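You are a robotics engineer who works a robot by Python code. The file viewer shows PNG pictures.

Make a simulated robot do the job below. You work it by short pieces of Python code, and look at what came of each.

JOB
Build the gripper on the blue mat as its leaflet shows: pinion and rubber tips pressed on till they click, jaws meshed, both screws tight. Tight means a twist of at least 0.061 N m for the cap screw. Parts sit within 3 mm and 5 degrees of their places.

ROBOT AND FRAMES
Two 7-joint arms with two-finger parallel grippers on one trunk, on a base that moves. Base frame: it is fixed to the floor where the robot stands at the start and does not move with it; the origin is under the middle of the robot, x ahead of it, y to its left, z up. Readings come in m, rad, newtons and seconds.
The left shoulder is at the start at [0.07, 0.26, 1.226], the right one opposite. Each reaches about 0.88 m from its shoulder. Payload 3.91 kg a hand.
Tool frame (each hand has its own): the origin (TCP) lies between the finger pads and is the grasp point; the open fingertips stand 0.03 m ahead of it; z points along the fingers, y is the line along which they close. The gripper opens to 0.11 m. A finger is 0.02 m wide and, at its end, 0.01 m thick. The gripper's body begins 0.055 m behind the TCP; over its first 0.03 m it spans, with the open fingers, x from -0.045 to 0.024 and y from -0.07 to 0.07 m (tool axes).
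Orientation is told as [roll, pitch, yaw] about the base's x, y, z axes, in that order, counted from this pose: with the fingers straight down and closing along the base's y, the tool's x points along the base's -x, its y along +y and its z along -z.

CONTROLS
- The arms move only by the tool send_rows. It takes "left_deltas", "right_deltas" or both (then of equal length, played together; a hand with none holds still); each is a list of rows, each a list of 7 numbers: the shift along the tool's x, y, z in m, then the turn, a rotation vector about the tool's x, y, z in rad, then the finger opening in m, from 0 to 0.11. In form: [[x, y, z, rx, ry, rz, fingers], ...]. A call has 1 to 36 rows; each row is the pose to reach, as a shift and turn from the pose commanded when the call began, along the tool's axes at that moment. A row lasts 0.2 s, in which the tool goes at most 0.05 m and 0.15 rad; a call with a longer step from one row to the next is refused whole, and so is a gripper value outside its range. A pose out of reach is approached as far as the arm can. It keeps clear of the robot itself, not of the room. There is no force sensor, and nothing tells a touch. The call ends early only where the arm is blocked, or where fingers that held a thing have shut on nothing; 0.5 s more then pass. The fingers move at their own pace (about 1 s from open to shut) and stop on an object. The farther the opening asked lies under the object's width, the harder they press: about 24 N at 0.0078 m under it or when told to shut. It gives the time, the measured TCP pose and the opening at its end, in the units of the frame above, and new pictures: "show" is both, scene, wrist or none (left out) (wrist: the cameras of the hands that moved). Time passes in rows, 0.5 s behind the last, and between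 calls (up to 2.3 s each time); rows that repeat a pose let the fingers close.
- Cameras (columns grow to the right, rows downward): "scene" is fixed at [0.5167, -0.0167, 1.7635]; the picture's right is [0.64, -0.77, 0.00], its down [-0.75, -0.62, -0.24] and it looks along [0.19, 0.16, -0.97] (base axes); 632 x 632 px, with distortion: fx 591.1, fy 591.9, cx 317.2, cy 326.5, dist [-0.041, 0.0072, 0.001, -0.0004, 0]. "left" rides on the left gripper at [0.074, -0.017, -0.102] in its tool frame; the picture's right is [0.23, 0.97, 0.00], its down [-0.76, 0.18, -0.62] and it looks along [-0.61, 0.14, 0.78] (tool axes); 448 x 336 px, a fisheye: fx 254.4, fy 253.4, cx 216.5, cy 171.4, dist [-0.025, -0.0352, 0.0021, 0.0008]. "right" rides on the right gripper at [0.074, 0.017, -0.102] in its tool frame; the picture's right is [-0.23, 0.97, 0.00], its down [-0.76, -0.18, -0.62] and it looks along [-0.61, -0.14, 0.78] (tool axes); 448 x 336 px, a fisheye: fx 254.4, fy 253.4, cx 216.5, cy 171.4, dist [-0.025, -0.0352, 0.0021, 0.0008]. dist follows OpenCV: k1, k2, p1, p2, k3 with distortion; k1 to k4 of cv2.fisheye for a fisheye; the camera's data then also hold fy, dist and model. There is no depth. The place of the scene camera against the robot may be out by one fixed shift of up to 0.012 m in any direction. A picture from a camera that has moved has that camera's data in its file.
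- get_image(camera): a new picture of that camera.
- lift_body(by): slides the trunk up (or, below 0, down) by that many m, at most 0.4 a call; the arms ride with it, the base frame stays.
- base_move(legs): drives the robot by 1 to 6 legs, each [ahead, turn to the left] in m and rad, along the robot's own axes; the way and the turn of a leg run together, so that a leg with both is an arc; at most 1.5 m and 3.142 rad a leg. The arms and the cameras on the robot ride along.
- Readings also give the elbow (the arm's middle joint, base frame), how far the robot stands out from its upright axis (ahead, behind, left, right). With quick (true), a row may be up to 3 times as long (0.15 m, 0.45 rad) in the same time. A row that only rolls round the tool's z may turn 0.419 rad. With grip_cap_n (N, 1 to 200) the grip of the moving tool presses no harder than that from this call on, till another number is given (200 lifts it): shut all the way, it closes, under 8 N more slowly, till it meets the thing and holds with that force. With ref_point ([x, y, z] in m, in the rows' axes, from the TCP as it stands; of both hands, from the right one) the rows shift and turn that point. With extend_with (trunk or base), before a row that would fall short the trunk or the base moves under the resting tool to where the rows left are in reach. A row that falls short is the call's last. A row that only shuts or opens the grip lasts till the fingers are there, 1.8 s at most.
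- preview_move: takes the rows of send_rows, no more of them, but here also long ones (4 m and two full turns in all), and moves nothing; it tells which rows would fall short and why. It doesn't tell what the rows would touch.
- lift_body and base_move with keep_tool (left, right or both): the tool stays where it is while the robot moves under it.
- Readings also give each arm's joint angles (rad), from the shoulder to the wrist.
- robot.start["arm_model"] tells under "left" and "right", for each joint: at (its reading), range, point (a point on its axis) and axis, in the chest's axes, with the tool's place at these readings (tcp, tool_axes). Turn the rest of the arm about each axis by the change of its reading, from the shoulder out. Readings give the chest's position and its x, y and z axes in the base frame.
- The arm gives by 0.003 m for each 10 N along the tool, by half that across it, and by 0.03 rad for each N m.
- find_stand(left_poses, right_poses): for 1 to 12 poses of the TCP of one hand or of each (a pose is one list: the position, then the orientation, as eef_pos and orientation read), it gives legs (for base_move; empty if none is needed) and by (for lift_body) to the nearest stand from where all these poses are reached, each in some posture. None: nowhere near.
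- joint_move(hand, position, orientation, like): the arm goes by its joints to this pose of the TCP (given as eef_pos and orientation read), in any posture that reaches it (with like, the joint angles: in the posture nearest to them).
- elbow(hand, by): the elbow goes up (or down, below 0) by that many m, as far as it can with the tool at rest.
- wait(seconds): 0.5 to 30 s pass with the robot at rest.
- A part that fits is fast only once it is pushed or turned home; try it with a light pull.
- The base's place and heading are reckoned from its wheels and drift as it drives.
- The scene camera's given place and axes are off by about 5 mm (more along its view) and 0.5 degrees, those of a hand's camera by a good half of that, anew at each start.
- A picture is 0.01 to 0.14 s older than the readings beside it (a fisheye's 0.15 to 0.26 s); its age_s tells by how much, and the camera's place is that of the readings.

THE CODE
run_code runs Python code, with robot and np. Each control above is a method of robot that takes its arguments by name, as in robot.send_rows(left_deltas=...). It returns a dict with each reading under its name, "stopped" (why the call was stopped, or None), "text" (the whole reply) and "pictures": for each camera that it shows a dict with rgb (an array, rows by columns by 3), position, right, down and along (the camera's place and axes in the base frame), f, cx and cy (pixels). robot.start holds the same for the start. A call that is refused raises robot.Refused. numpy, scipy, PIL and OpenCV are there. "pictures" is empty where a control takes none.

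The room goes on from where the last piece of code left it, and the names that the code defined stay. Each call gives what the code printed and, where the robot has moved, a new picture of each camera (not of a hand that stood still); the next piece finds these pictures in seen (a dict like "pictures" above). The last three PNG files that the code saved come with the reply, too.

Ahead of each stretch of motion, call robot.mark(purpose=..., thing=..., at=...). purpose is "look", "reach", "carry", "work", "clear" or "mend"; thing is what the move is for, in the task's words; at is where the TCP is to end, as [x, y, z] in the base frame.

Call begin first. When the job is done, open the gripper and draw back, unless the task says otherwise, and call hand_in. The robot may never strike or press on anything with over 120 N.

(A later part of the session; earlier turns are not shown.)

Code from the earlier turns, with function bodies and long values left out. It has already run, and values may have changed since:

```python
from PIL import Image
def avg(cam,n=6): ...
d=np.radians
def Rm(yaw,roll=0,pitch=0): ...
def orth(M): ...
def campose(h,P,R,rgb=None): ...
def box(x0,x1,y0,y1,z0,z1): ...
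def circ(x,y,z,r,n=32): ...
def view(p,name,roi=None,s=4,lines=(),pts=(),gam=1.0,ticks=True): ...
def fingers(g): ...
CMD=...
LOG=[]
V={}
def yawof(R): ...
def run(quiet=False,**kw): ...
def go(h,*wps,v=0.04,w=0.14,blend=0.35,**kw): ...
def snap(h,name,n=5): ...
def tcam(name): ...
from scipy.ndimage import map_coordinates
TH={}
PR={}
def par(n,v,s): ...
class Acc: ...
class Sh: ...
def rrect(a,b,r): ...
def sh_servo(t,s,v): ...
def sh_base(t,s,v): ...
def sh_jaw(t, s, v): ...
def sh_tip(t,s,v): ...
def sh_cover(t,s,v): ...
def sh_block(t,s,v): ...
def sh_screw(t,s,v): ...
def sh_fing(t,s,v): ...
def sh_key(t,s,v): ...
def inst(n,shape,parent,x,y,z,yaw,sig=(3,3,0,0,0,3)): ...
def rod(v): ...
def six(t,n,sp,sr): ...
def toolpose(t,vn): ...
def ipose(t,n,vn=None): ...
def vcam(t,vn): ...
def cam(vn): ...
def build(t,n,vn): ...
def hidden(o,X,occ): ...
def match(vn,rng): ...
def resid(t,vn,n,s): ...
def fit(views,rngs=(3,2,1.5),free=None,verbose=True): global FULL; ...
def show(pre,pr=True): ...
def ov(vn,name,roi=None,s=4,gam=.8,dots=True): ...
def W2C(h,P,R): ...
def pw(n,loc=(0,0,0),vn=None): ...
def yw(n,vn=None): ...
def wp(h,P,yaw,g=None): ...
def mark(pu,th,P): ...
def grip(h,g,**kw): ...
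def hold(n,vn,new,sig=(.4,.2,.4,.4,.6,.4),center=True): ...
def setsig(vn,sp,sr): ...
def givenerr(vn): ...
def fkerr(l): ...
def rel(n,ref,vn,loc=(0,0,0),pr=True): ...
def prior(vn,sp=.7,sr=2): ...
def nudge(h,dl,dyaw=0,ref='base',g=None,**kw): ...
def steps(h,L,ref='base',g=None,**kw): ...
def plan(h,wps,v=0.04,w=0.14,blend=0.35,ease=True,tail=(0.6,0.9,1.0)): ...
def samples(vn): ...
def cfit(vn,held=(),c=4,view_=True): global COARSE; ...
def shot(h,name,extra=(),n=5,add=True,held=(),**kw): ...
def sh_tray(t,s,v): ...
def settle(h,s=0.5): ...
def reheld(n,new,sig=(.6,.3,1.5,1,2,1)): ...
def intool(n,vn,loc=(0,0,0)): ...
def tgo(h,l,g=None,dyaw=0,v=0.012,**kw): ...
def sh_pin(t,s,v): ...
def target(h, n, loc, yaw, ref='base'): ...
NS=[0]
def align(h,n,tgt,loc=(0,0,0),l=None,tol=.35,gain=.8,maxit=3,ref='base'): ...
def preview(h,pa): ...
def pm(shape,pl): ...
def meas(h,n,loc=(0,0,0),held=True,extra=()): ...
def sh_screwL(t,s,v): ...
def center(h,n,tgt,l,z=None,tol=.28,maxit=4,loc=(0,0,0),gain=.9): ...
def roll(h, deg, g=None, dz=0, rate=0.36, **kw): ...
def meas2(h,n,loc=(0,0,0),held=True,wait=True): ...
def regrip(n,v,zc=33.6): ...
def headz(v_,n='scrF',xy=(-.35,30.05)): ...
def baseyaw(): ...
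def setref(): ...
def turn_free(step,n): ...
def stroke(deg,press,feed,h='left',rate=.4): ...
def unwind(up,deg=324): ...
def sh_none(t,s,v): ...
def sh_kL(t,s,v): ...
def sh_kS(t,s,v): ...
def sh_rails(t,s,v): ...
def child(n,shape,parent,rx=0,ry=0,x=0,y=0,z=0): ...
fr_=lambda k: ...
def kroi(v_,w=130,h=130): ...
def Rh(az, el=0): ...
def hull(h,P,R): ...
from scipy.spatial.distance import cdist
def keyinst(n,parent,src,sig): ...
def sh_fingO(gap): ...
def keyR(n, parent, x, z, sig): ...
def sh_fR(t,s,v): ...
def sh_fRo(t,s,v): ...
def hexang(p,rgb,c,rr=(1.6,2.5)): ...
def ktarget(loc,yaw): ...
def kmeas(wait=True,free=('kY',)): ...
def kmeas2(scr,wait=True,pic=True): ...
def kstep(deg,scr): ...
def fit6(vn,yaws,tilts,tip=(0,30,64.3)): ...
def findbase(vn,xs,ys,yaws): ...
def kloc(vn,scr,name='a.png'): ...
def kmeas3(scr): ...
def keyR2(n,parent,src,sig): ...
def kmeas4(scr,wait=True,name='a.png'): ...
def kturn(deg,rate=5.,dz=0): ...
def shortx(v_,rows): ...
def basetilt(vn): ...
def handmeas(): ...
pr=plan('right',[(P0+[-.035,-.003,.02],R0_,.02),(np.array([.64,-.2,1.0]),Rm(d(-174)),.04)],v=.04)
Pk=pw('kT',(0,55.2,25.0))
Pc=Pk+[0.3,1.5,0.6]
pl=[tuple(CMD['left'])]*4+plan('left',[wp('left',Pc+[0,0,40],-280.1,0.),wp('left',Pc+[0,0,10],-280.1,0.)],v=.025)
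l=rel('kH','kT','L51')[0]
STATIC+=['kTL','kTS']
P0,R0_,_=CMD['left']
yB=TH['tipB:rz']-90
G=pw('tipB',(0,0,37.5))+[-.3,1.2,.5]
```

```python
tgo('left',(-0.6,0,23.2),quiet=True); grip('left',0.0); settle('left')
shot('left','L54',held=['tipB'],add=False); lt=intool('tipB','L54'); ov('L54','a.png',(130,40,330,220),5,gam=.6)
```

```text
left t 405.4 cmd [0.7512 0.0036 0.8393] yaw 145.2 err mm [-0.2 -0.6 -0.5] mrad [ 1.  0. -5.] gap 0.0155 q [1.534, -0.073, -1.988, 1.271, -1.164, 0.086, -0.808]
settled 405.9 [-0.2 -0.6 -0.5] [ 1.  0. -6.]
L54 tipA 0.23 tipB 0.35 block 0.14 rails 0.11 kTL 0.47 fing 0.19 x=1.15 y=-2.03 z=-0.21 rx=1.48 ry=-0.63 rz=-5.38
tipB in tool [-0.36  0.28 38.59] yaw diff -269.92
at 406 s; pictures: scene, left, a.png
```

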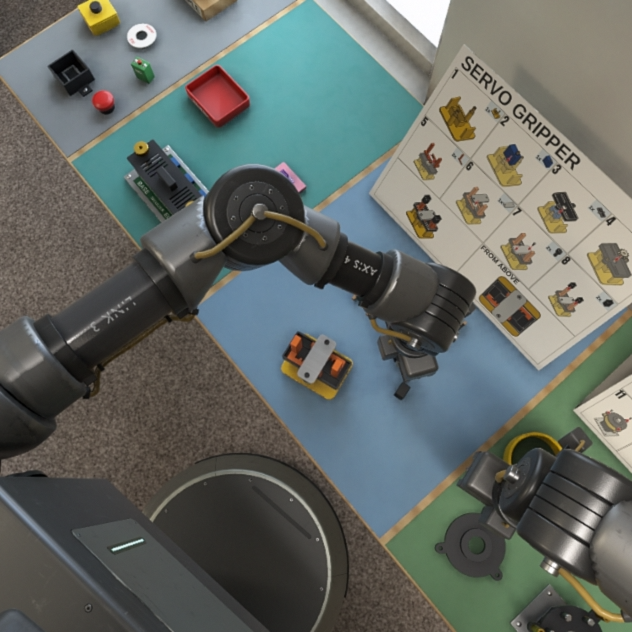

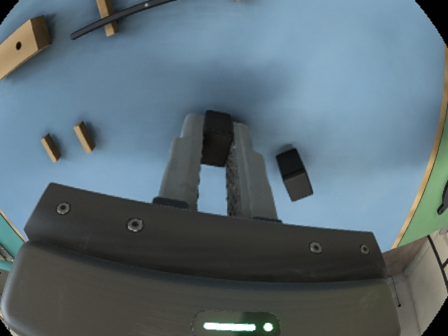

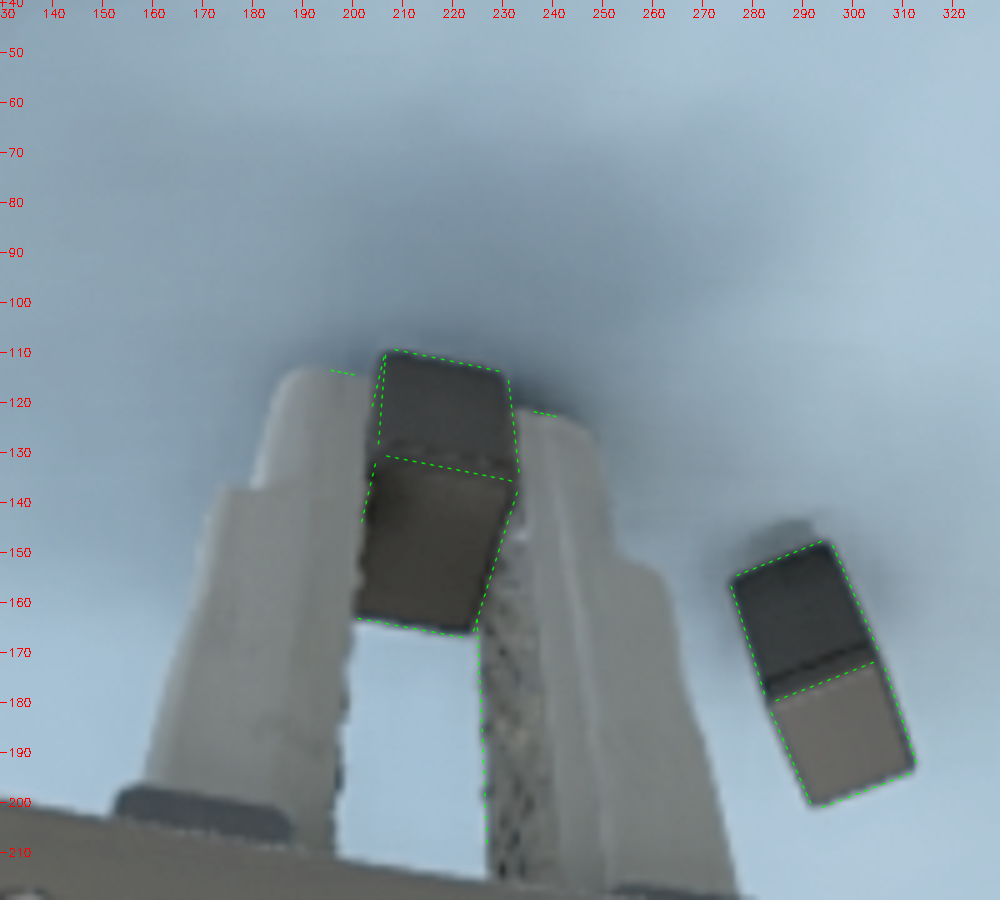

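```python
hold('tipB','L54','tipH',(.3,.2,.3,.3,.4,.3))
JT=TH['j.h']
def tiptarget(n,jaw,dz):
    yt=TH['base:rz']-90; R=Rm(d(yt)); return pw(jaw,(0,0,JT+dz))-R@[TH[n+':x'],TH[n+':y'],TH[n+':z']],yt
T,yt=tiptarget('tipH','jawN',9); T=T+[-.8,1.5,.5]; print(T,yt)
P0,R0_,_=CMD['left']
mark('carry','first rubber tip',T-[0,0,33])
go('left',(P0+[-.005,.008,.05],R0_,0.),wp('left',T+[35,-25,22],yt-8,0.),wp('left',T+[0,0,10],yt,0.),wp('left',T,yt,0.),v=.03)
def tmeas(n,jaw,wait=True,name='a.png'):
    import io,contextlib
    with contextlib.redirect_stdout(io.StringIO()):
        if wait: settle('left')
        for k in('x','y','rz'): par('base:'+k,TH['base:'+k],2)
        for k,s_ in zip(('x','y','z','rx','ry','rz'),(1,.3,.15,.4,.4,.4)): par(jaw+':'+k,TH[jaw+':'+k] if k=='x' else dict(y=.15,z=46.35,rx=0,ry=0,rz=round(TH[jaw+':rz']/180)*180)[k],s_)
        NS[0]+=1; vn='A%d'%NS[0]; shot('left',vn,[n],held=[n,'base',jaw],add=False,n=8)
    S=match(vn,2); print(vn,' '.join('%s %.2f'%(n_,np.median(abs(s['off'][s['w']>0]))) for n_,s in S.items() if (s['w']>0).any()))
    l,a=rel(n,'base',vn,pr=False); j=rel(jaw,'base',vn,(0,0,JT),pr=False)[0]; r=LOG[-1]
    print('  tip bottom - upright top',(l-j).round(2),'ang',a.round(2),'| tip in base',l.round(2),'| held',show(n,False),'\n  jaw',show(jaw,False),'| view',show('v'+vn,False),'enc',((r[3]-r[1])*1e3).round(1),'base %.1f %.1f %.1f'%(TH['base:x'],TH['base:y'],TH['base:rz']),'gap',V[vn]['gap'])
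    ov(vn,name,(140,20,360,200),5,gam=.65); return l-j,vn
e,vn=tmeas('tipH','jawN')
```

```text
held [-0.356   0.2811 38.5927] 90.07796978928825
[645.2935 133.5354 951.9306] -171.03899888055628
left t 408.8 cmd [0.6453 0.1335 0.9519] yaw -171.0 err mm [ 1.5 -1.5 -1.7] mrad [3. 2. 1.] gap 0.0155 q [1.819, 0.326, -1.946, 2.126, -1.203, 0.051, 0.358]
A122 base 0.36 tipA 0.11 trayB 0.19 pinB 1.53 jawF 0.22 jawN 0.23 covB 0.59 scrF 0.39 rails 0.30 scrN 0.48 kTL 0.12 tipH 0.49 fing 0.26
  tip bottom - upright top [0.1  0.52 8.37] ang [0.12 0.33 0.11] | tip in base [-36.74   0.51 111.99] | held x=-0.41 y=0.06 z=38.47 rx=0.10 ry=0.24 rz=90.09 
  jaw x=-36.81 y=0.06 z=46.36 rx=0.07 ry=-0.03 rz=-0.02 | view x=1.79 y=-1.37 z=-0.98 rx=3.53 ry=2.84 rz=0.70 enc [ 1.5 -1.5 -1.6] base 651.8 95.8 -81.0 gap 0.0155
at 409 s; pictures: scene, left, a.png
```

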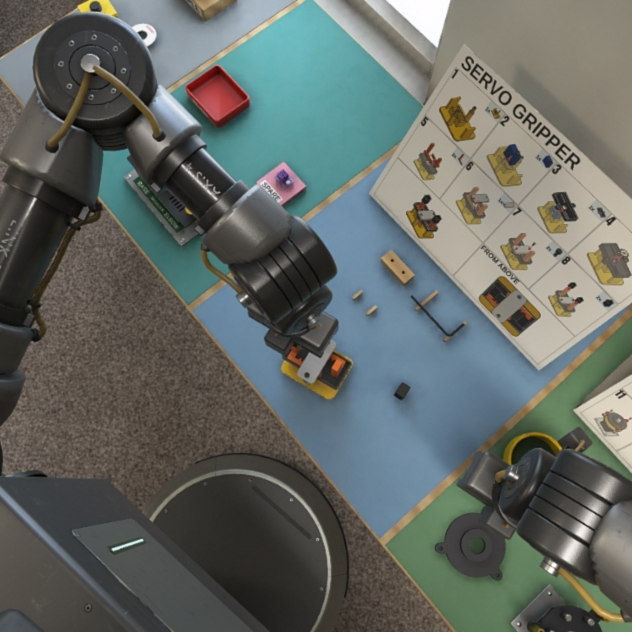

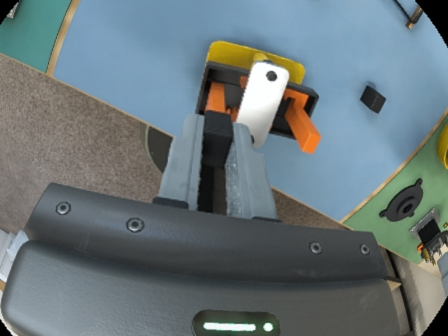

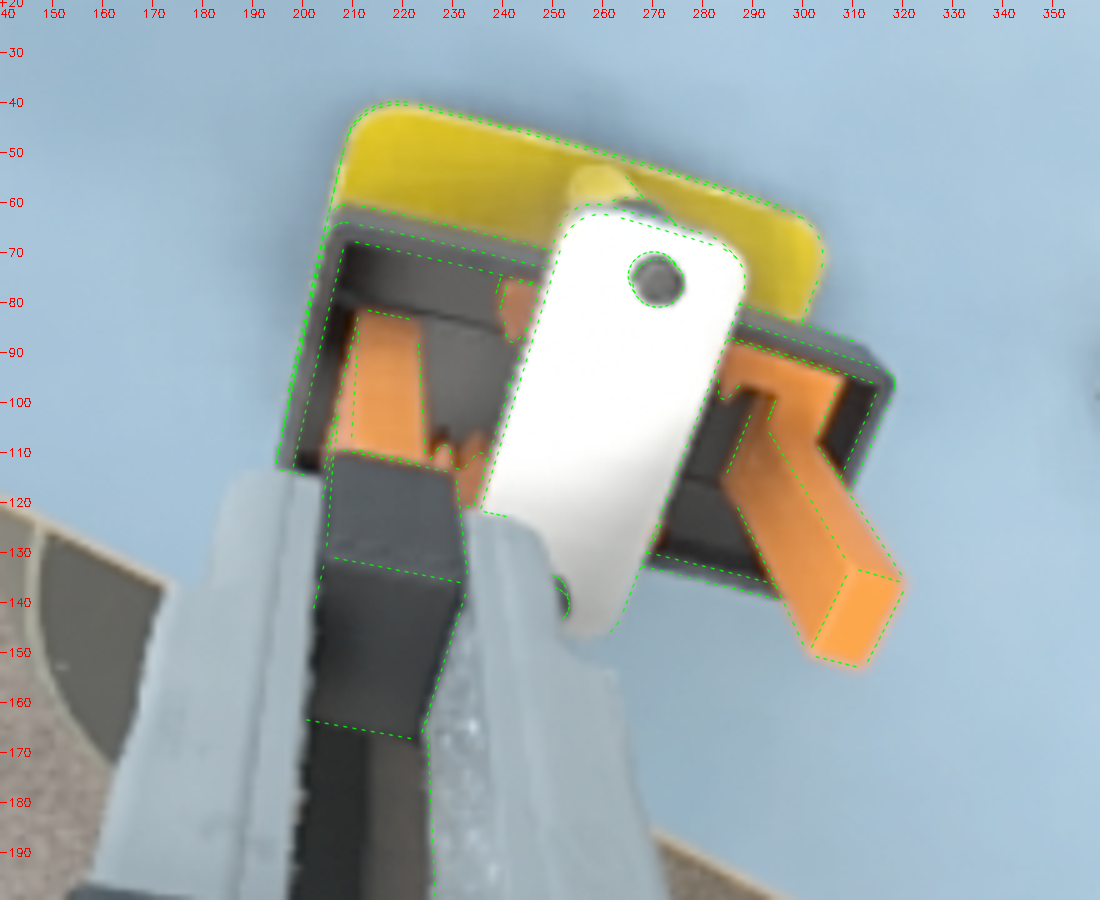

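```python
steps('left',[(-.02,-.1,-3),(-.04,-.2,-5.5),(-.05,-.25,-7.0)],quiet=True)
e,vn=tmeas('tipH','jawN')
```

```text
A123 base 0.35 tipA 0.11 trayB 0.18 pinB 0.27 jawF 0.23 jawN 0.24 covB 0.52 scrF 0.38 rails 0.26 scrN 0.28 kTL 0.04 tipH 0.48 fing 0.31
  tip bottom - upright top [-0.16 -0.58  1.53] ang [0.13 0.35 0.01] | tip in base [-36.88  -0.41 105.15] | held x=-0.32 y=0.08 z=38.53 rx=0.11 ry=0.12 rz=90.08 
  jaw x=-36.91 y=0.10 z=46.36 rx=-0.08 ry=0.20 rz=-0.04 | view x=1.06 y=-1.37 z=-0.77 rx=3.83 ry=2.63 rz=-0.48 enc [ 1.1 -1.3 -0.9] base 651.8 95.8 -81.1 gap 0.0155
at 411 s; pictures: scene, left, a.png
```

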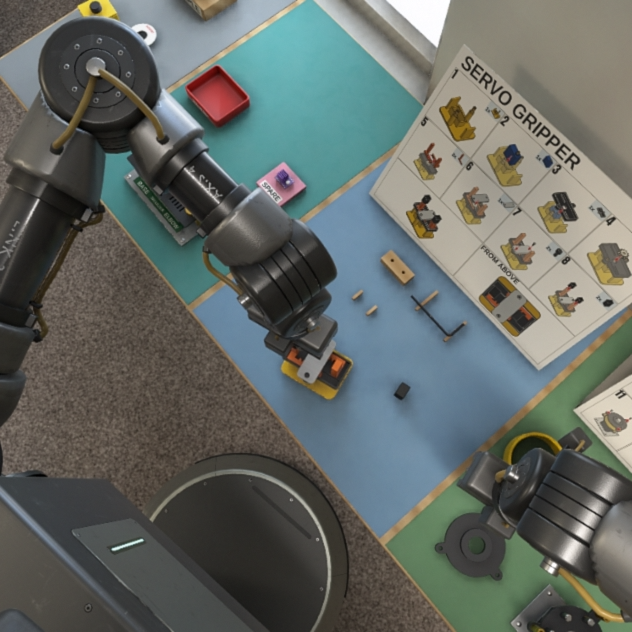

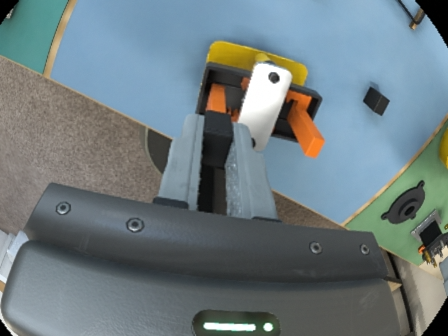

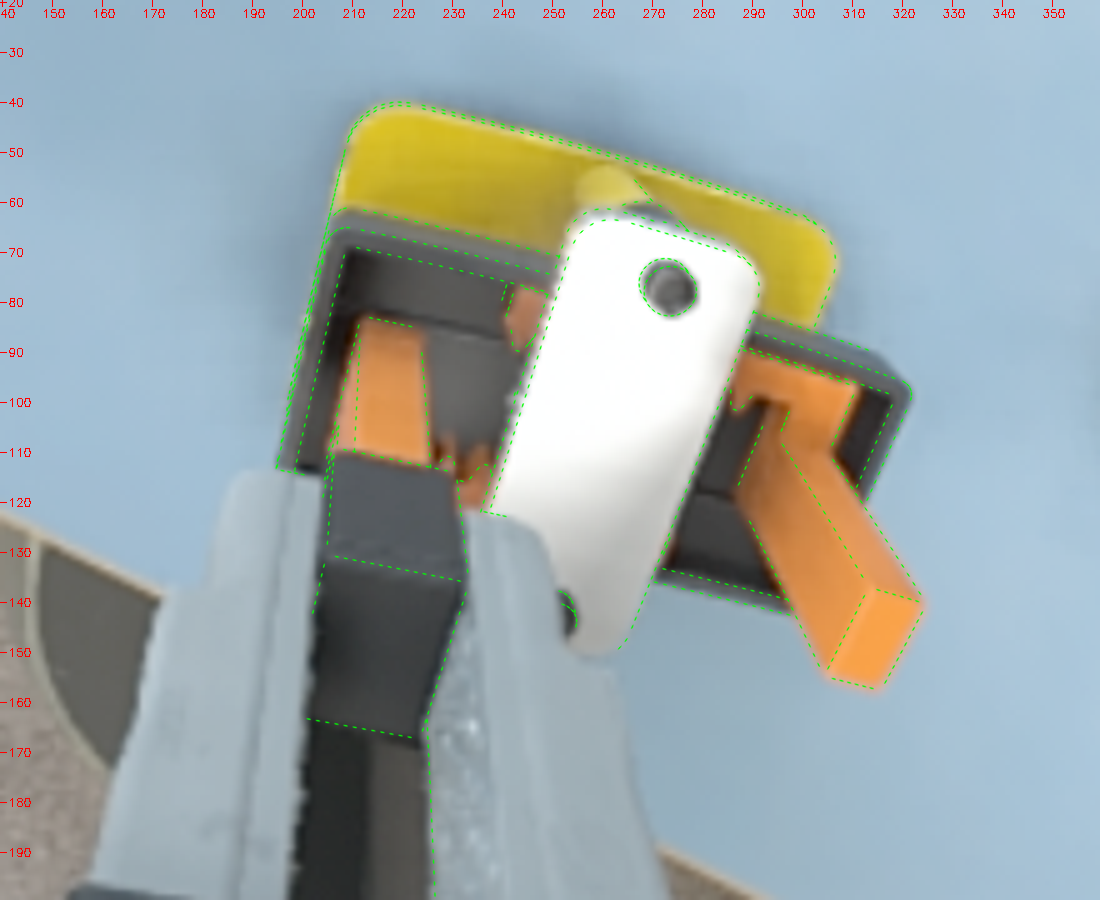

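```python
steps('left',[(0,.15,-.8),(0,.18,-2),(0,.18,-3.0)],quiet=True)
e,vn=tmeas('tipH','jawN')
```

```text
A124 base 0.36 tipA 0.11 trayB 0.18 pinB 1.85 jawF 0.22 jawN 0.27 covB 0.49 scrF 0.47 rails 0.22 scrN 0.53 kTL 0.06 tipH 0.46 fing 0.29
  tip bottom - upright top [-0.05 -0.07 -2.13] ang [ 0.08  0.36 -0.04] | tip in base [-36.8    0.08 101.49] | held x=-0.30 y=0.08 z=38.52 rx=0.10 ry=0.09 rz=90.06 
  jaw x=-36.99 y=0.08 z=46.36 rx=-0.06 ry=0.24 rz=-0.00 | view x=1.14 y=-1.58 z=-1.44 rx=4.18 ry=2.92 rz=0.45 enc [ 0.7 -1.8 -1.2] base 651.6 95.7 -81.0 gap 0.0155
at 412 s; pictures: scene, left, a.png
```

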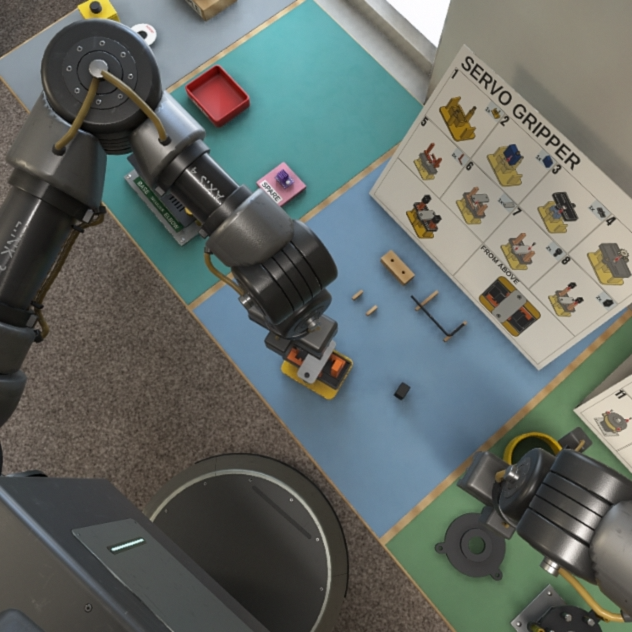

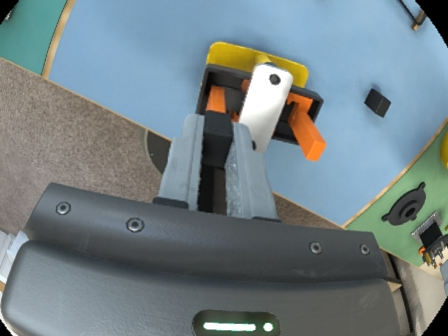

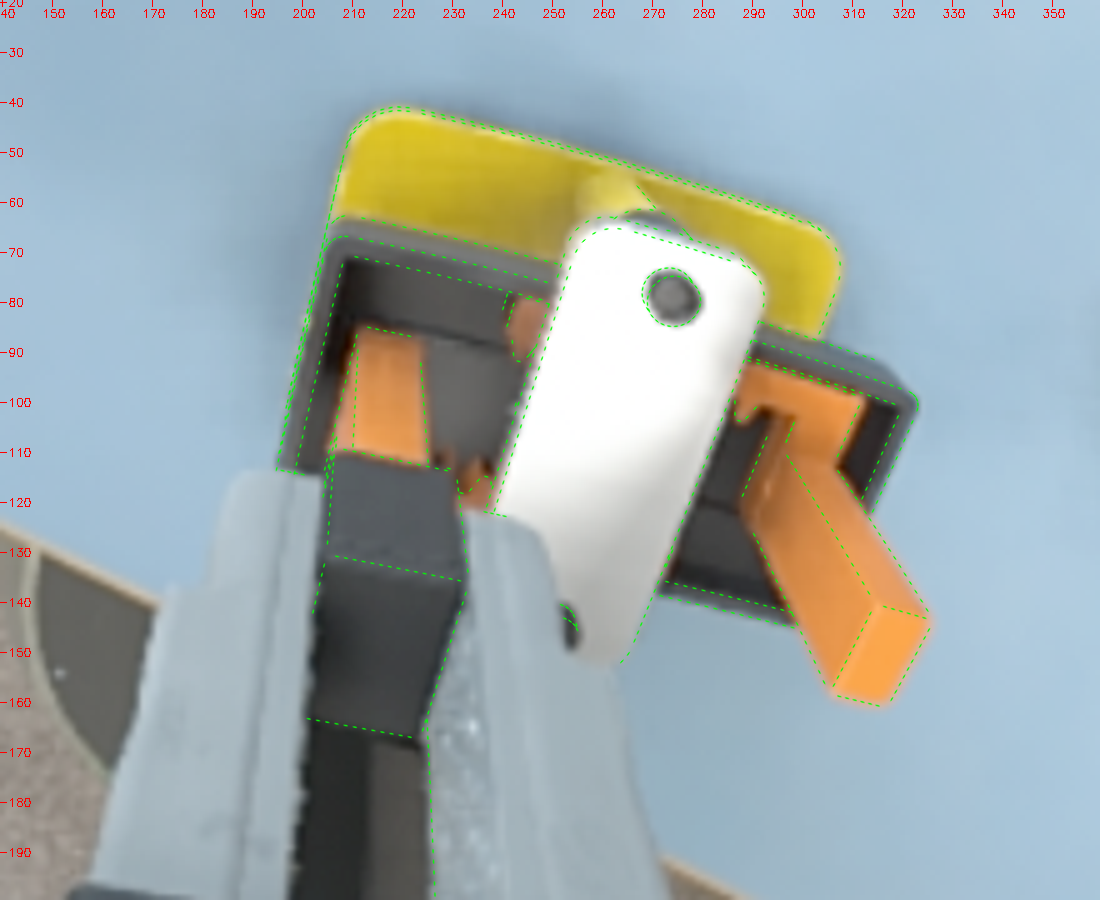

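```python
mark('work','first rubber tip',CMD['left'][0]*1e3-[0,0,22])
steps('left',[(0,0,-z) for z in(2,5,8,11,14,16.5,18)],quiet=True)
e,vn=tmeas('tipH','jawN')
```

```text
A125 base 0.39 tipA 0.11 trayB 0.18 pinB 0.47 jawF 0.27 jawN 0.31 covB 0.28 scrF 0.41 rails 0.31 tipH 0.42 fing 0.29
  tip bottom - upright top [  0.26   0.08 -17.82] ang [-0.04  0.27  0.02] | tip in base [-36.57   0.05  85.82] | held x=-0.30 y=0.11 z=38.48 rx=0.04 ry=0.12 rz=90.02 
  jaw x=-36.91 y=-0.06 z=46.38 rx=-0.03 ry=0.08 rz=0.01 | view x=0.95 y=-1.67 z=0.85 rx=3.73 ry=2.36 rz=-0.02 enc [ 0.3 -1.2  1.3] base 651.5 95.8 -81.0 gap 0.0155
at 414 s; pictures: scene, left, a.png
```

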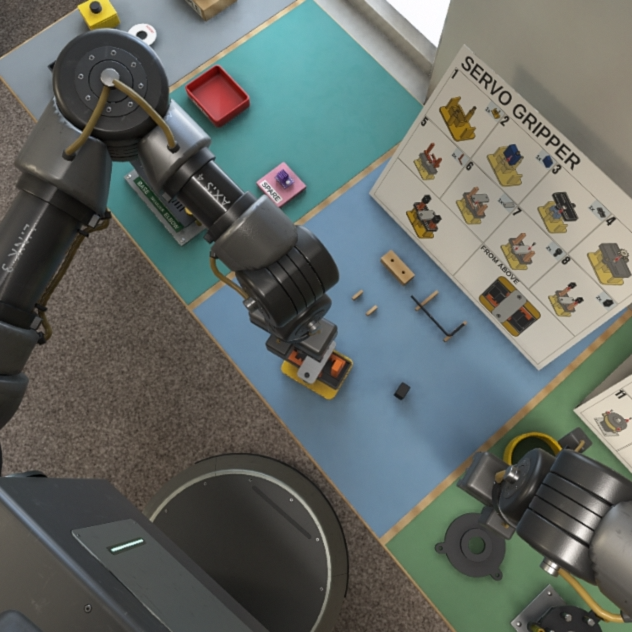

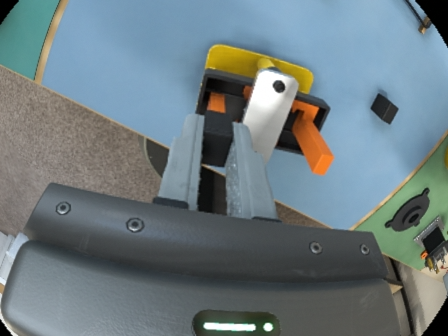

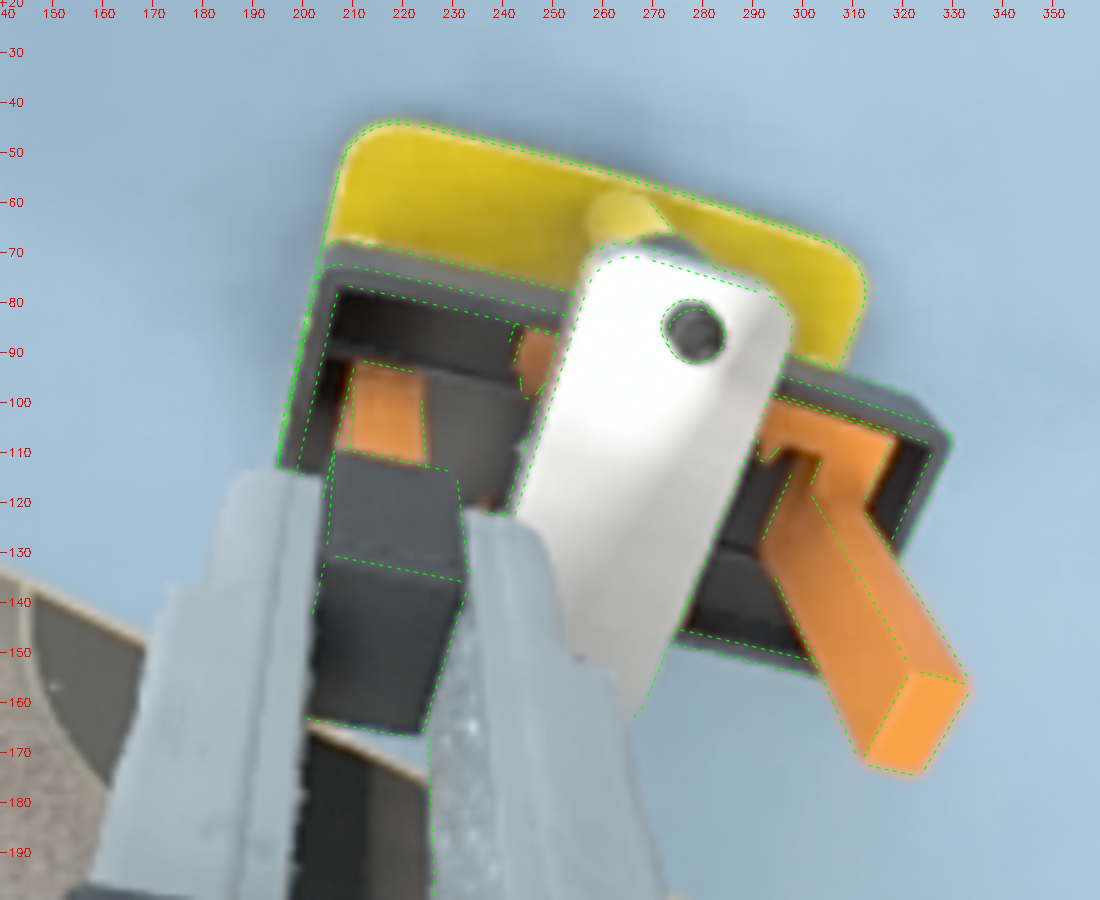

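```python
steps('left',[(0,0,-z) for z in(1.5,3,4.5)],quiet=True)
e,vn=tmeas('tipH','jawN')
```

```text
A126 base 0.42 tipA 0.11 trayB 0.19 pinB 0.38 jawF 0.28 jawN 0.26 covB 0.33 scrF 0.41 rails 0.30 tipH 0.44 fing 0.29
  tip bottom - upright top [  0.39  -0.14 -21.88] ang [-0.12  0.34  0.06] | tip in base [-36.38  -0.07  81.75] | held x=-0.32 y=0.10 z=38.46 rx=0.07 ry=0.19 rz=90.05 
  jaw x=-36.75 y=0.05 z=46.37 rx=-0.03 ry=-0.02 rz=0.05 | view x=1.01 y=-2.21 z=1.27 rx=4.41 ry=2.97 rz=-0.79 enc [ 1.1 -2.3  0.5] base 651.6 95.5 -80.9 gap 0.0155
at 416 s; pictures: scene, left, a.png
```

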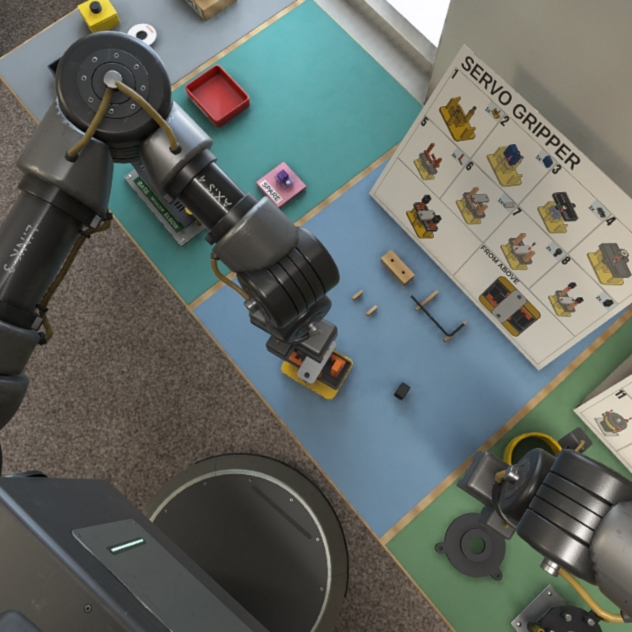

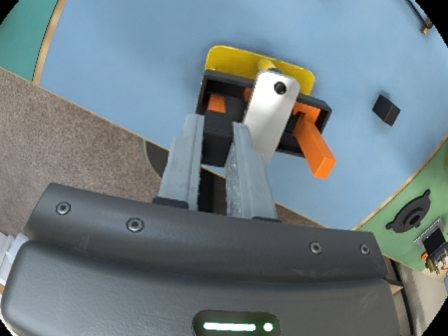

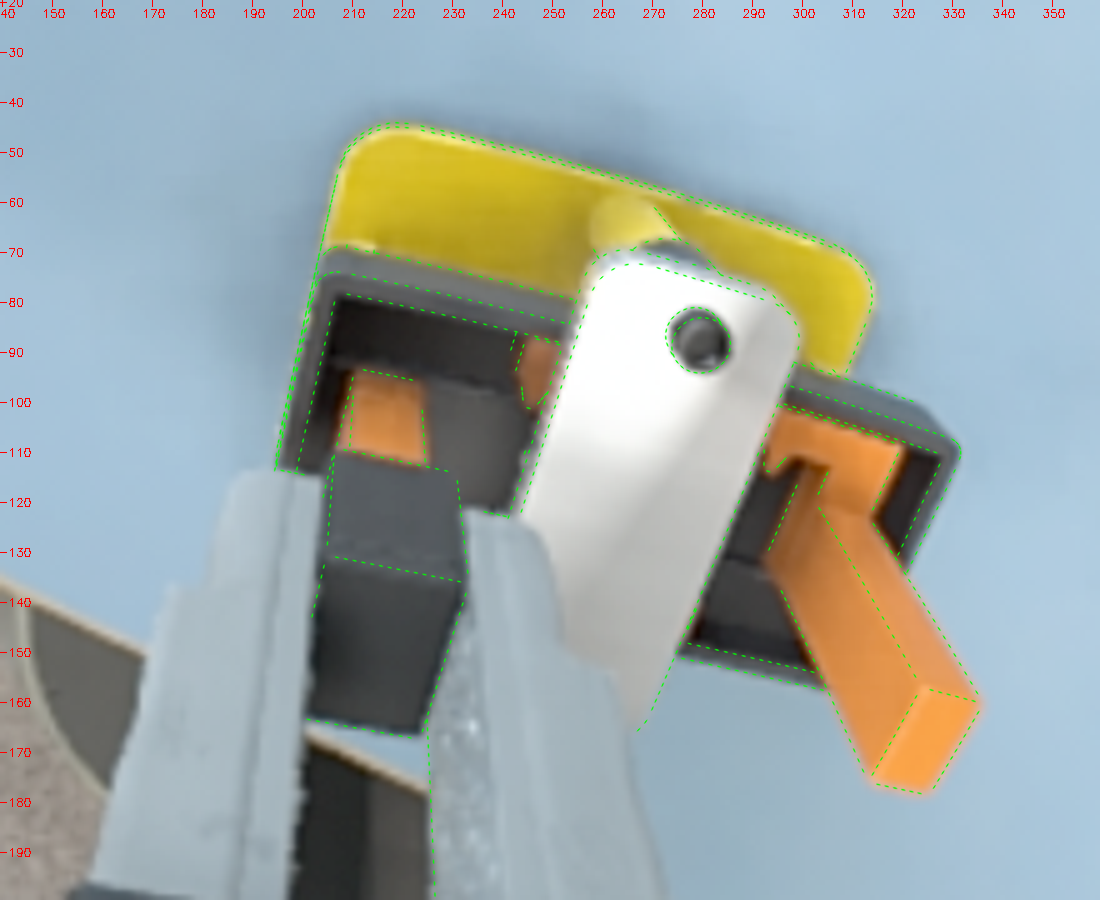

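```python
steps('left',[(0,0,-z) for z in(1.5,3,4.5)],quiet=True)
e,vn=tmeas('tipH','jawN')
```

```text
A127 base 0.41 tipA 0.10 trayB 0.21 pinB 0.15 jawF 0.25 jawN 0.20 covB 0.34 scrF 0.40 rails 0.26 tipH 0.43 fing 0.27
  tip bottom - upright top [  0.29   0.04 -23.46] ang [-0.1   0.34  0.12] | tip in base [-36.34   0.09  80.18] | held x=-0.32 y=0.10 z=38.46 rx=0.07 ry=0.19 rz=90.05 
  jaw x=-36.68 y=0.02 z=46.37 rx=-0.03 ry=0.05 rz=0.02 | view x=0.95 y=-2.24 z=4.19 rx=4.50 ry=1.80 rz=0.36 enc [ 0.8 -2.   4.6] base 651.5 95.5 -80.9 gap 0.0155
at 417 s; pictures: scene, a.png
```

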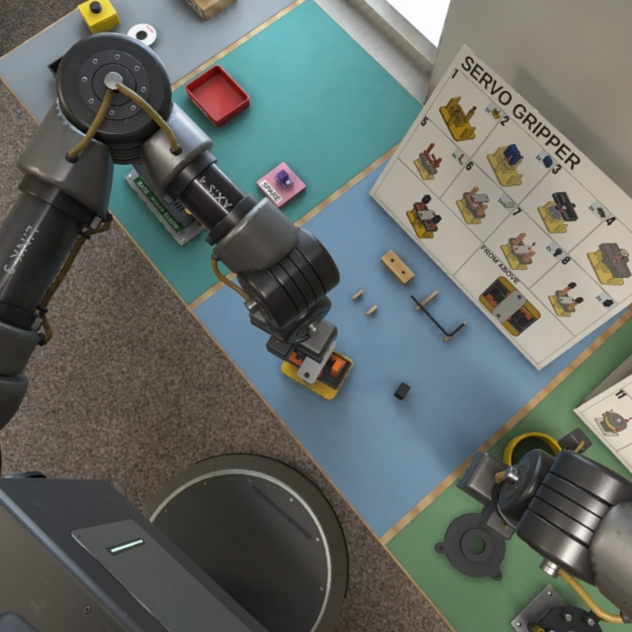

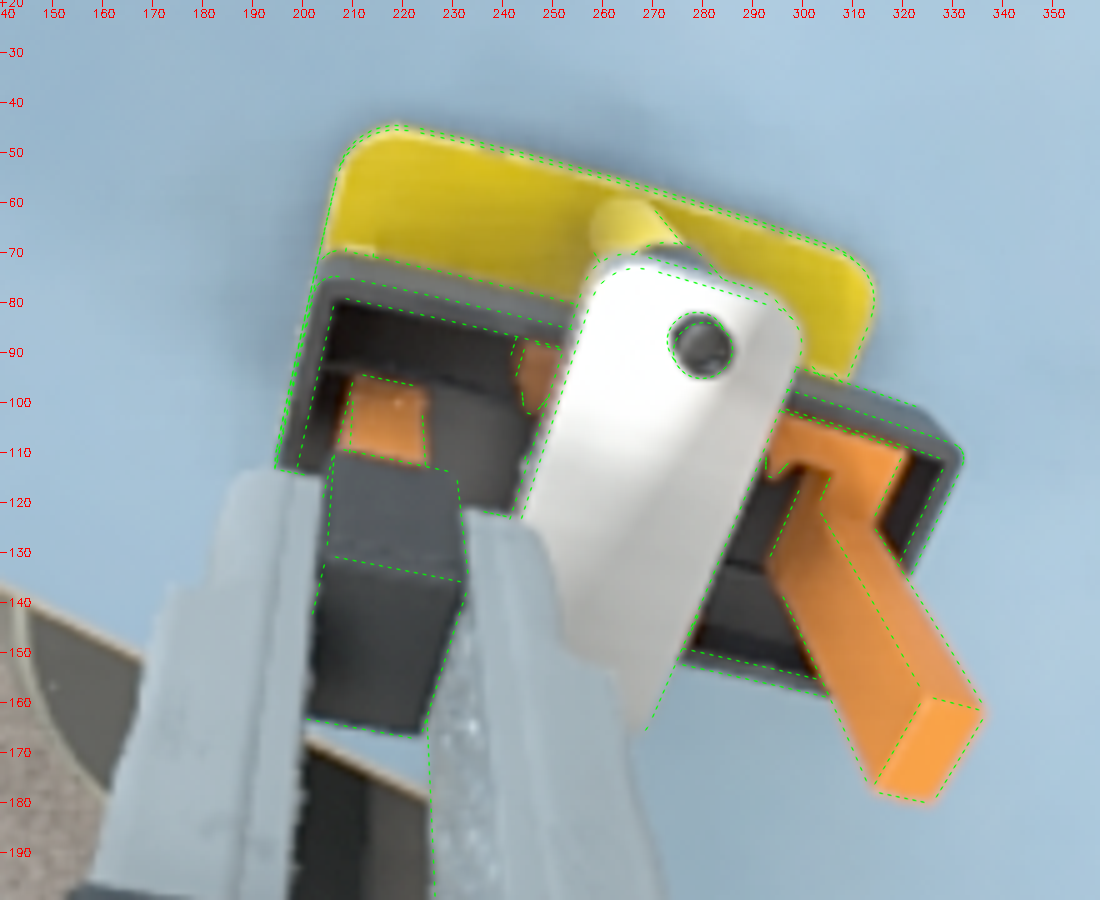

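```python
steps('left',[(0,0,-z) for z in(1.5,3)],quiet=True)
e,vn=tmeas('tipH','jawN')
```

```text
A128 base 0.40 tipA 0.11 trayB 0.23 pinB 0.41 jawF 0.28 jawN 0.16 covB 0.36 scrF 0.39 rails 0.56 tipH 0.36 fing 0.28
  tip bottom - upright top [  0.48  -0.05 -23.77] ang [-0.19  0.22  0.33] | tip in base [-36.33  -0.03  79.86] | held x=-0.32 y=0.10 z=38.46 rx=0.07 ry=0.18 rz=90.04 
  jaw x=-36.76 y=0.03 z=46.37 rx=-0.00 ry=-0.06 rz=0.05 | view x=0.59 y=-2.30 z=6.88 rx=2.95 ry=-2.21 rz=0.06 enc [ 0.6 -2.   7.4] base 651.4 95.4 -80.8 gap 0.0155
at 418 s; pictures: scene, a.png
```

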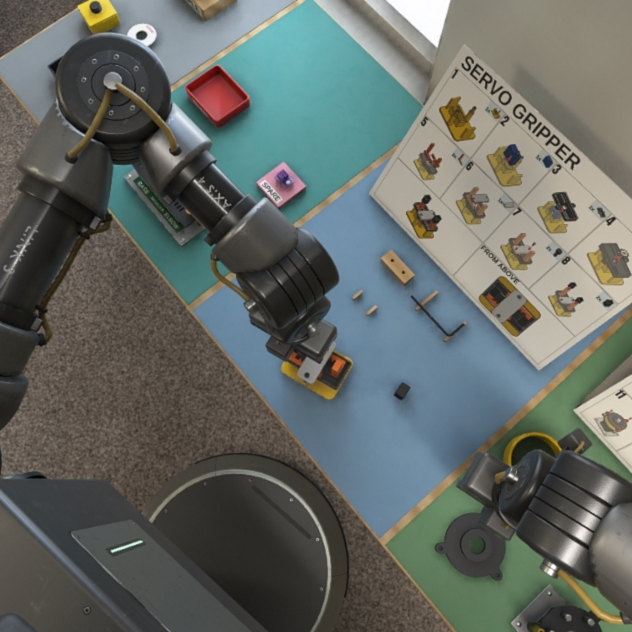

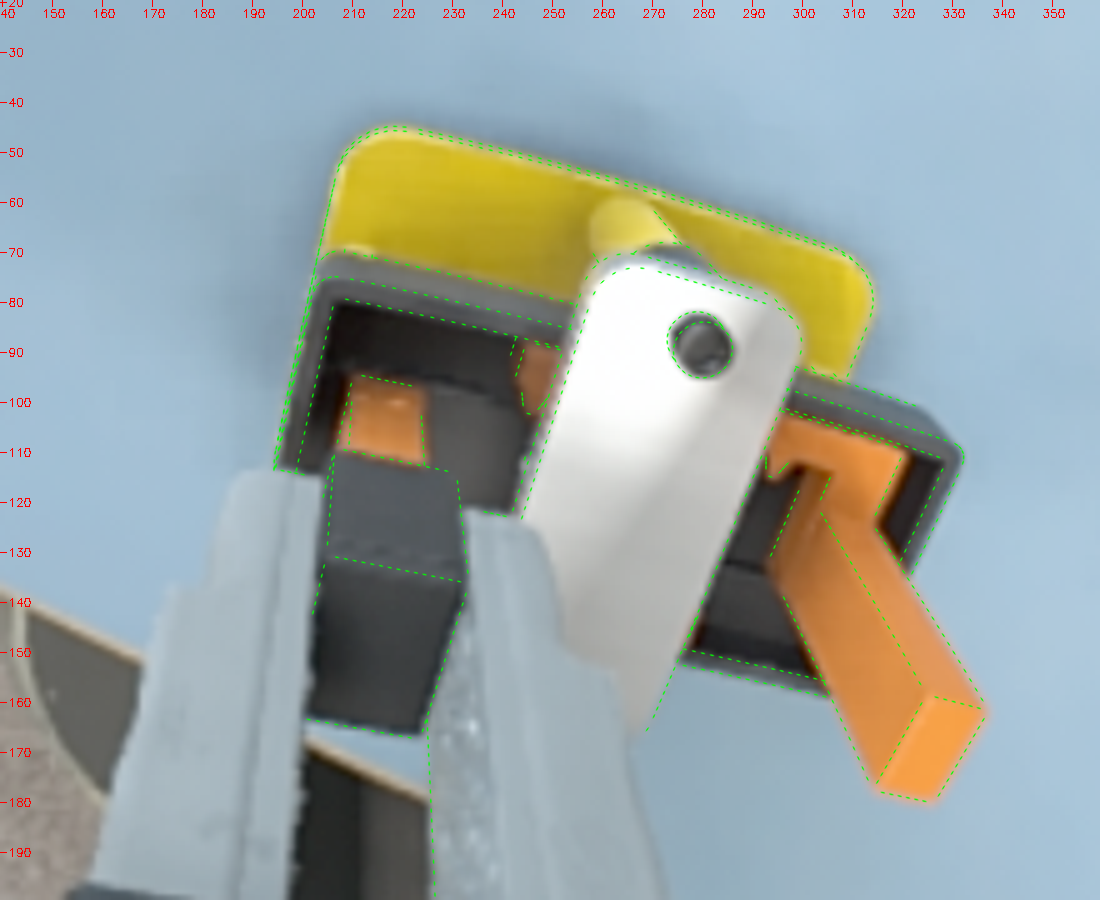

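```python
vP=vn
steps('left',[(0,0,z) for z in(3,6,8.5,10.5)],quiet=True); settle('left')
def pullcheck(n,jaw,vP):
    import io,contextlib
    sv=dict(TH); svp={k:list(PR[k]) for k in PR}
    with contextlib.redirect_stdout(io.StringIO()):
        for k in('x','y','z','rx','ry','rz'): par('base:'+k,TH['base:'+k],2)
        for k in('x','y','z','rx','ry'): par(jaw+':'+k,TH[jaw+':'+k],dict(x=.5,y=.3,z=1.5,rx=1,ry=1)[k])
        NS[0]+=1; vn='A%d'%NS[0]; shot('left',vn,[n],held=['base',jaw],add=False,n=8)
    print('tool rose %.2f'%(toolpose(Acc(),vn)[0][2]-toolpose(Acc(),vP)[0][2]),'| base',show('base',False),'| jaw',show(jaw,False)); rel(n,jaw,vn); print('seated was',JT-23.6)
    Image.fromarray(np.hstack([view(cam(v_),None,(180,35,260,135),8,gam=.65) for v_ in(vP,vn)])).save('a.png')
    TH.update(sv); PR.update(svp); return vn
vn=pullcheck('tipH','jawN',vP)
```

```text
settled 419.9 [ 1.1 -1.4 -1.5] [4. 1. 1.]
tool rose 2.19 | base x=651.65 y=96.07 z=0.59 rx=-0.07 ry=-0.17 rz=-80.82 | jaw x=-37.06 y=-0.02 z=46.45 rx=0.06 ry=0.20 rz=-0.04
tipH (0, 0, 0) in jawN [ 0.63 -0.34 35.07] yaw,ry,rx [-0.13  0.19 -0.06]
seated was 33.66192157629812
at 420 s; pictures: scene, a.png
```

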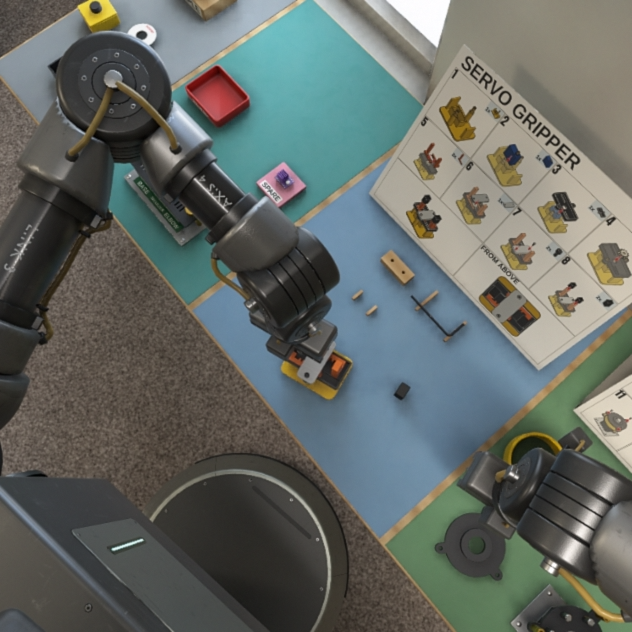

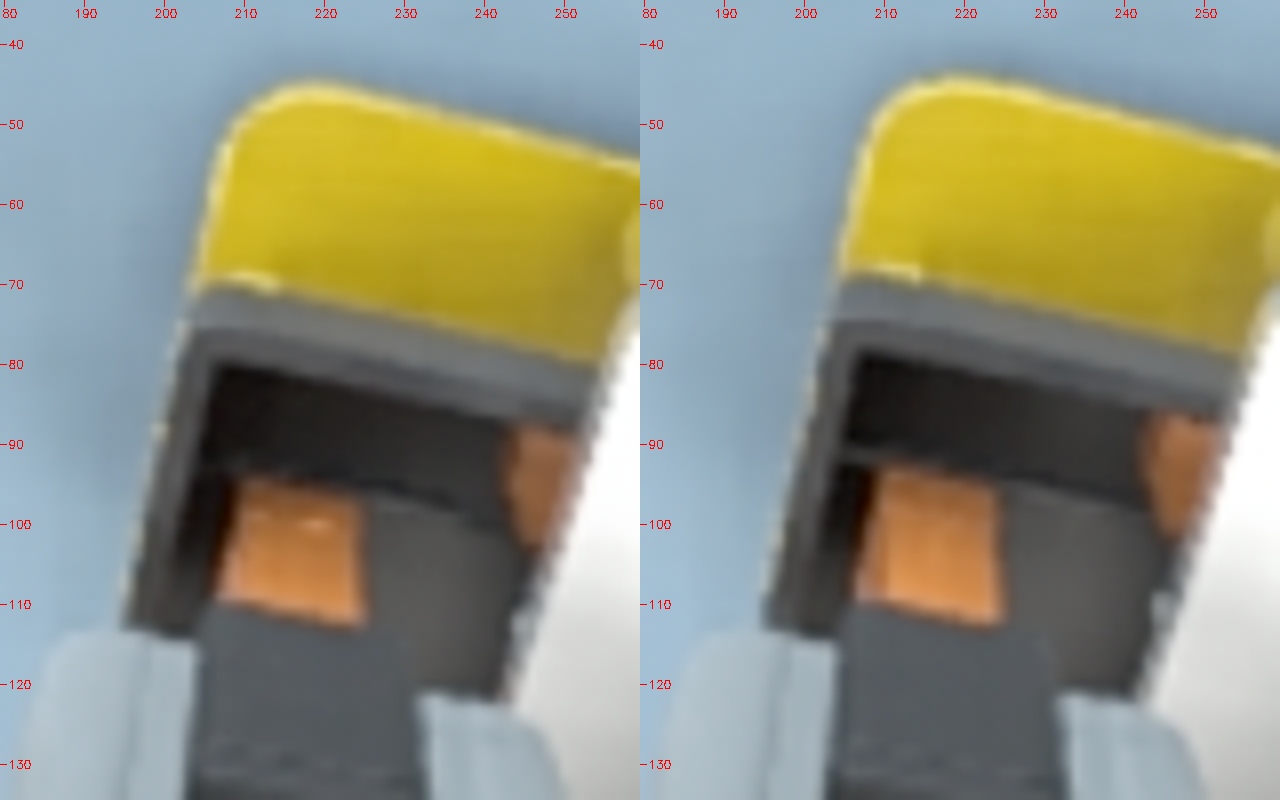

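```python
steps('left',[(0,0,z) for z in(1.5,3,4)],quiet=True); settle('left')
vn=pullcheck('tipH','jawN',vP)
```

```text
settled 421.3 [ 1.1 -0.1 -1.1] [ 6. -0.  1.]
tool rose 6.49 | base x=648.94 y=97.98 z=3.09 rx=0.52 ry=3.10 rz=-80.83 | jaw x=-37.12 y=-0.09 z=46.47 rx=0.34 ry=-0.13 rz=-0.02
tipH (0, 0, 0) in jawN [ 0.85 -1.63 36.18] yaw,ry,rx [-0.12 -0.51  2.86]
seated was 33.66192157629812
at 421 s; pictures: scene, left, a.png
```

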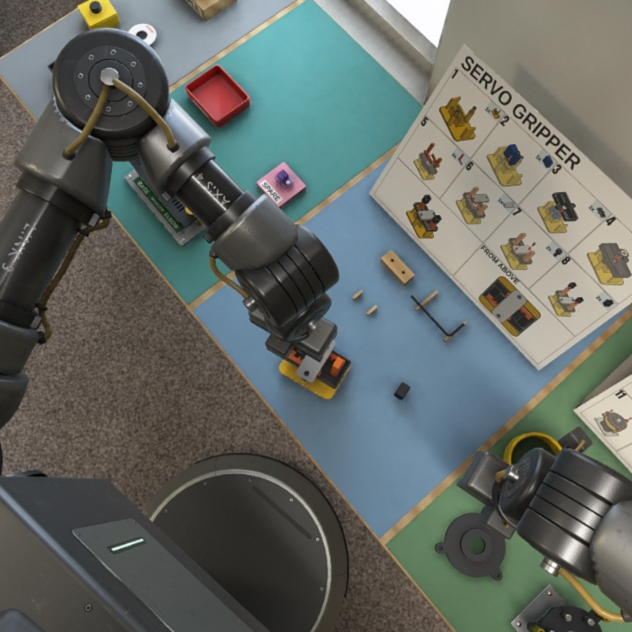

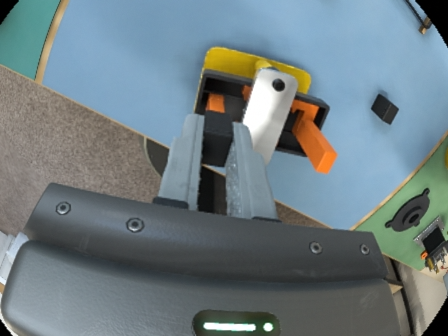

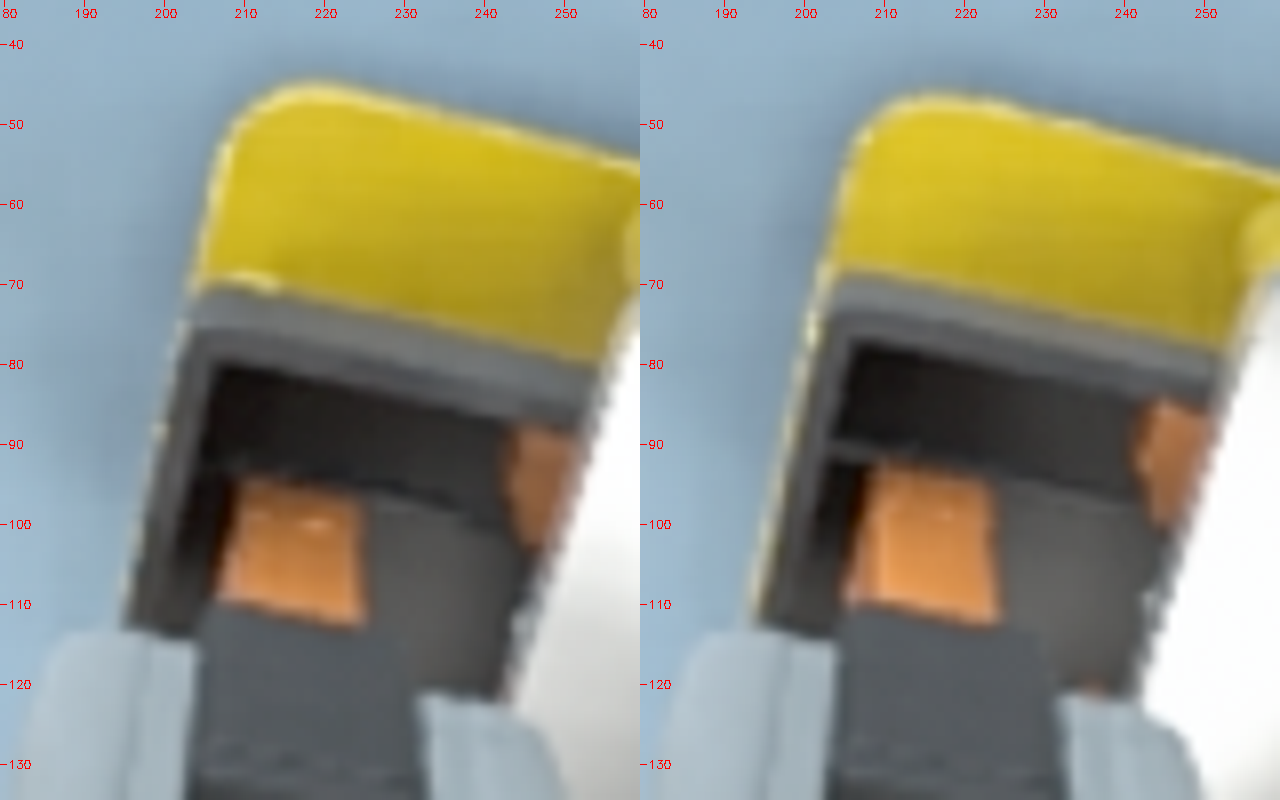

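```python
pR=avg('right',12); pS=avg('scene',12)
view(pR,'a.png',(0,40,110,170),8,gam=.6)
Image.fromarray(np.hstack([view(cam(v_),None,(198,72,238,122),10,gam=.45) for v_ in('A126','A128','A129','A130')])).save('b.png')
def edge_y(v_,x,y0,y1,ch):
    f=V[v_]['rgb'].astype(float); g=f@np.array(ch,float); out=[]
    for x_ in x:
        y=np.arange(y0,y1,.05)+.2*(x_-np.mean(x)); pr=map_coordinates(g,[y,np.full_like(y,x_)],order=3); gr=np.maximum(np.gradient(pr),0)**2; out.append((y*gr).sum()/gr.sum())
    return np.mean(out)
for v_ in('A124','A125','A126','A127','A128','A129','A130'):
    f_=edge_y(v_,range(212,222),82,101,(1,0,-1)); t_=edge_y(v_,range(212,232),f_-27,f_-19,(-1,0,1)); b_=edge_y(v_,range(222,245),40,55,(1,0,-1)); k_=edge_y(v_,range(210,223),106,116,(-1,0,1))
    print(v_,'foot %.2f tray %.2f plate %.2f tip %.2f'%(f_,t_,b_,k_),'cmd z %.1f'%(V[v_]['P'][2]*1e3))
print(show('covB',False),show('trayB',False),{k:round(v,2) for k,v in TH.items() if k[:2]=='c.'})
```

```text
A124 foot 87.11 tray 64.98 plate 44.11 tip 110.91 cmd z 941.9
A125 foot 93.96 tray 70.09 plate 46.71 tip 110.92 cmd z 923.9
A126 foot 95.65 tray 71.35 plate 47.26 tip 110.93 cmd z 919.4
A127 foot 96.56 tray 72.15 plate 47.90 tip 110.94 cmd z 914.9
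A128 foot 96.66 tray 72.26 plate 48.06 tip 110.98 cmd z 911.9
A129 foot 95.00 tray 70.96 plate 46.93 tip 110.93 cmd z 922.4
A130 foot 94.57 tray 71.05 plate 49.72 tip 110.93 cmd z 926.4
x=-0.19 y=-0.32 z=55.60 rx=-0.16 ry=-0.08 rz=0.05 x=-0.11 y=0.17 z=42.25 rx=-0.37 ry=-0.10 rz=-0.02 {'c.t': np.float64(7.01), 'c.a': np.float64(15.03), 'c.b': np.float64(38.01), 'c.r': np.float64(6.14), 'c.hr': np.float64(2.52)}
at 421 s; pictures: a.png, b.png
```

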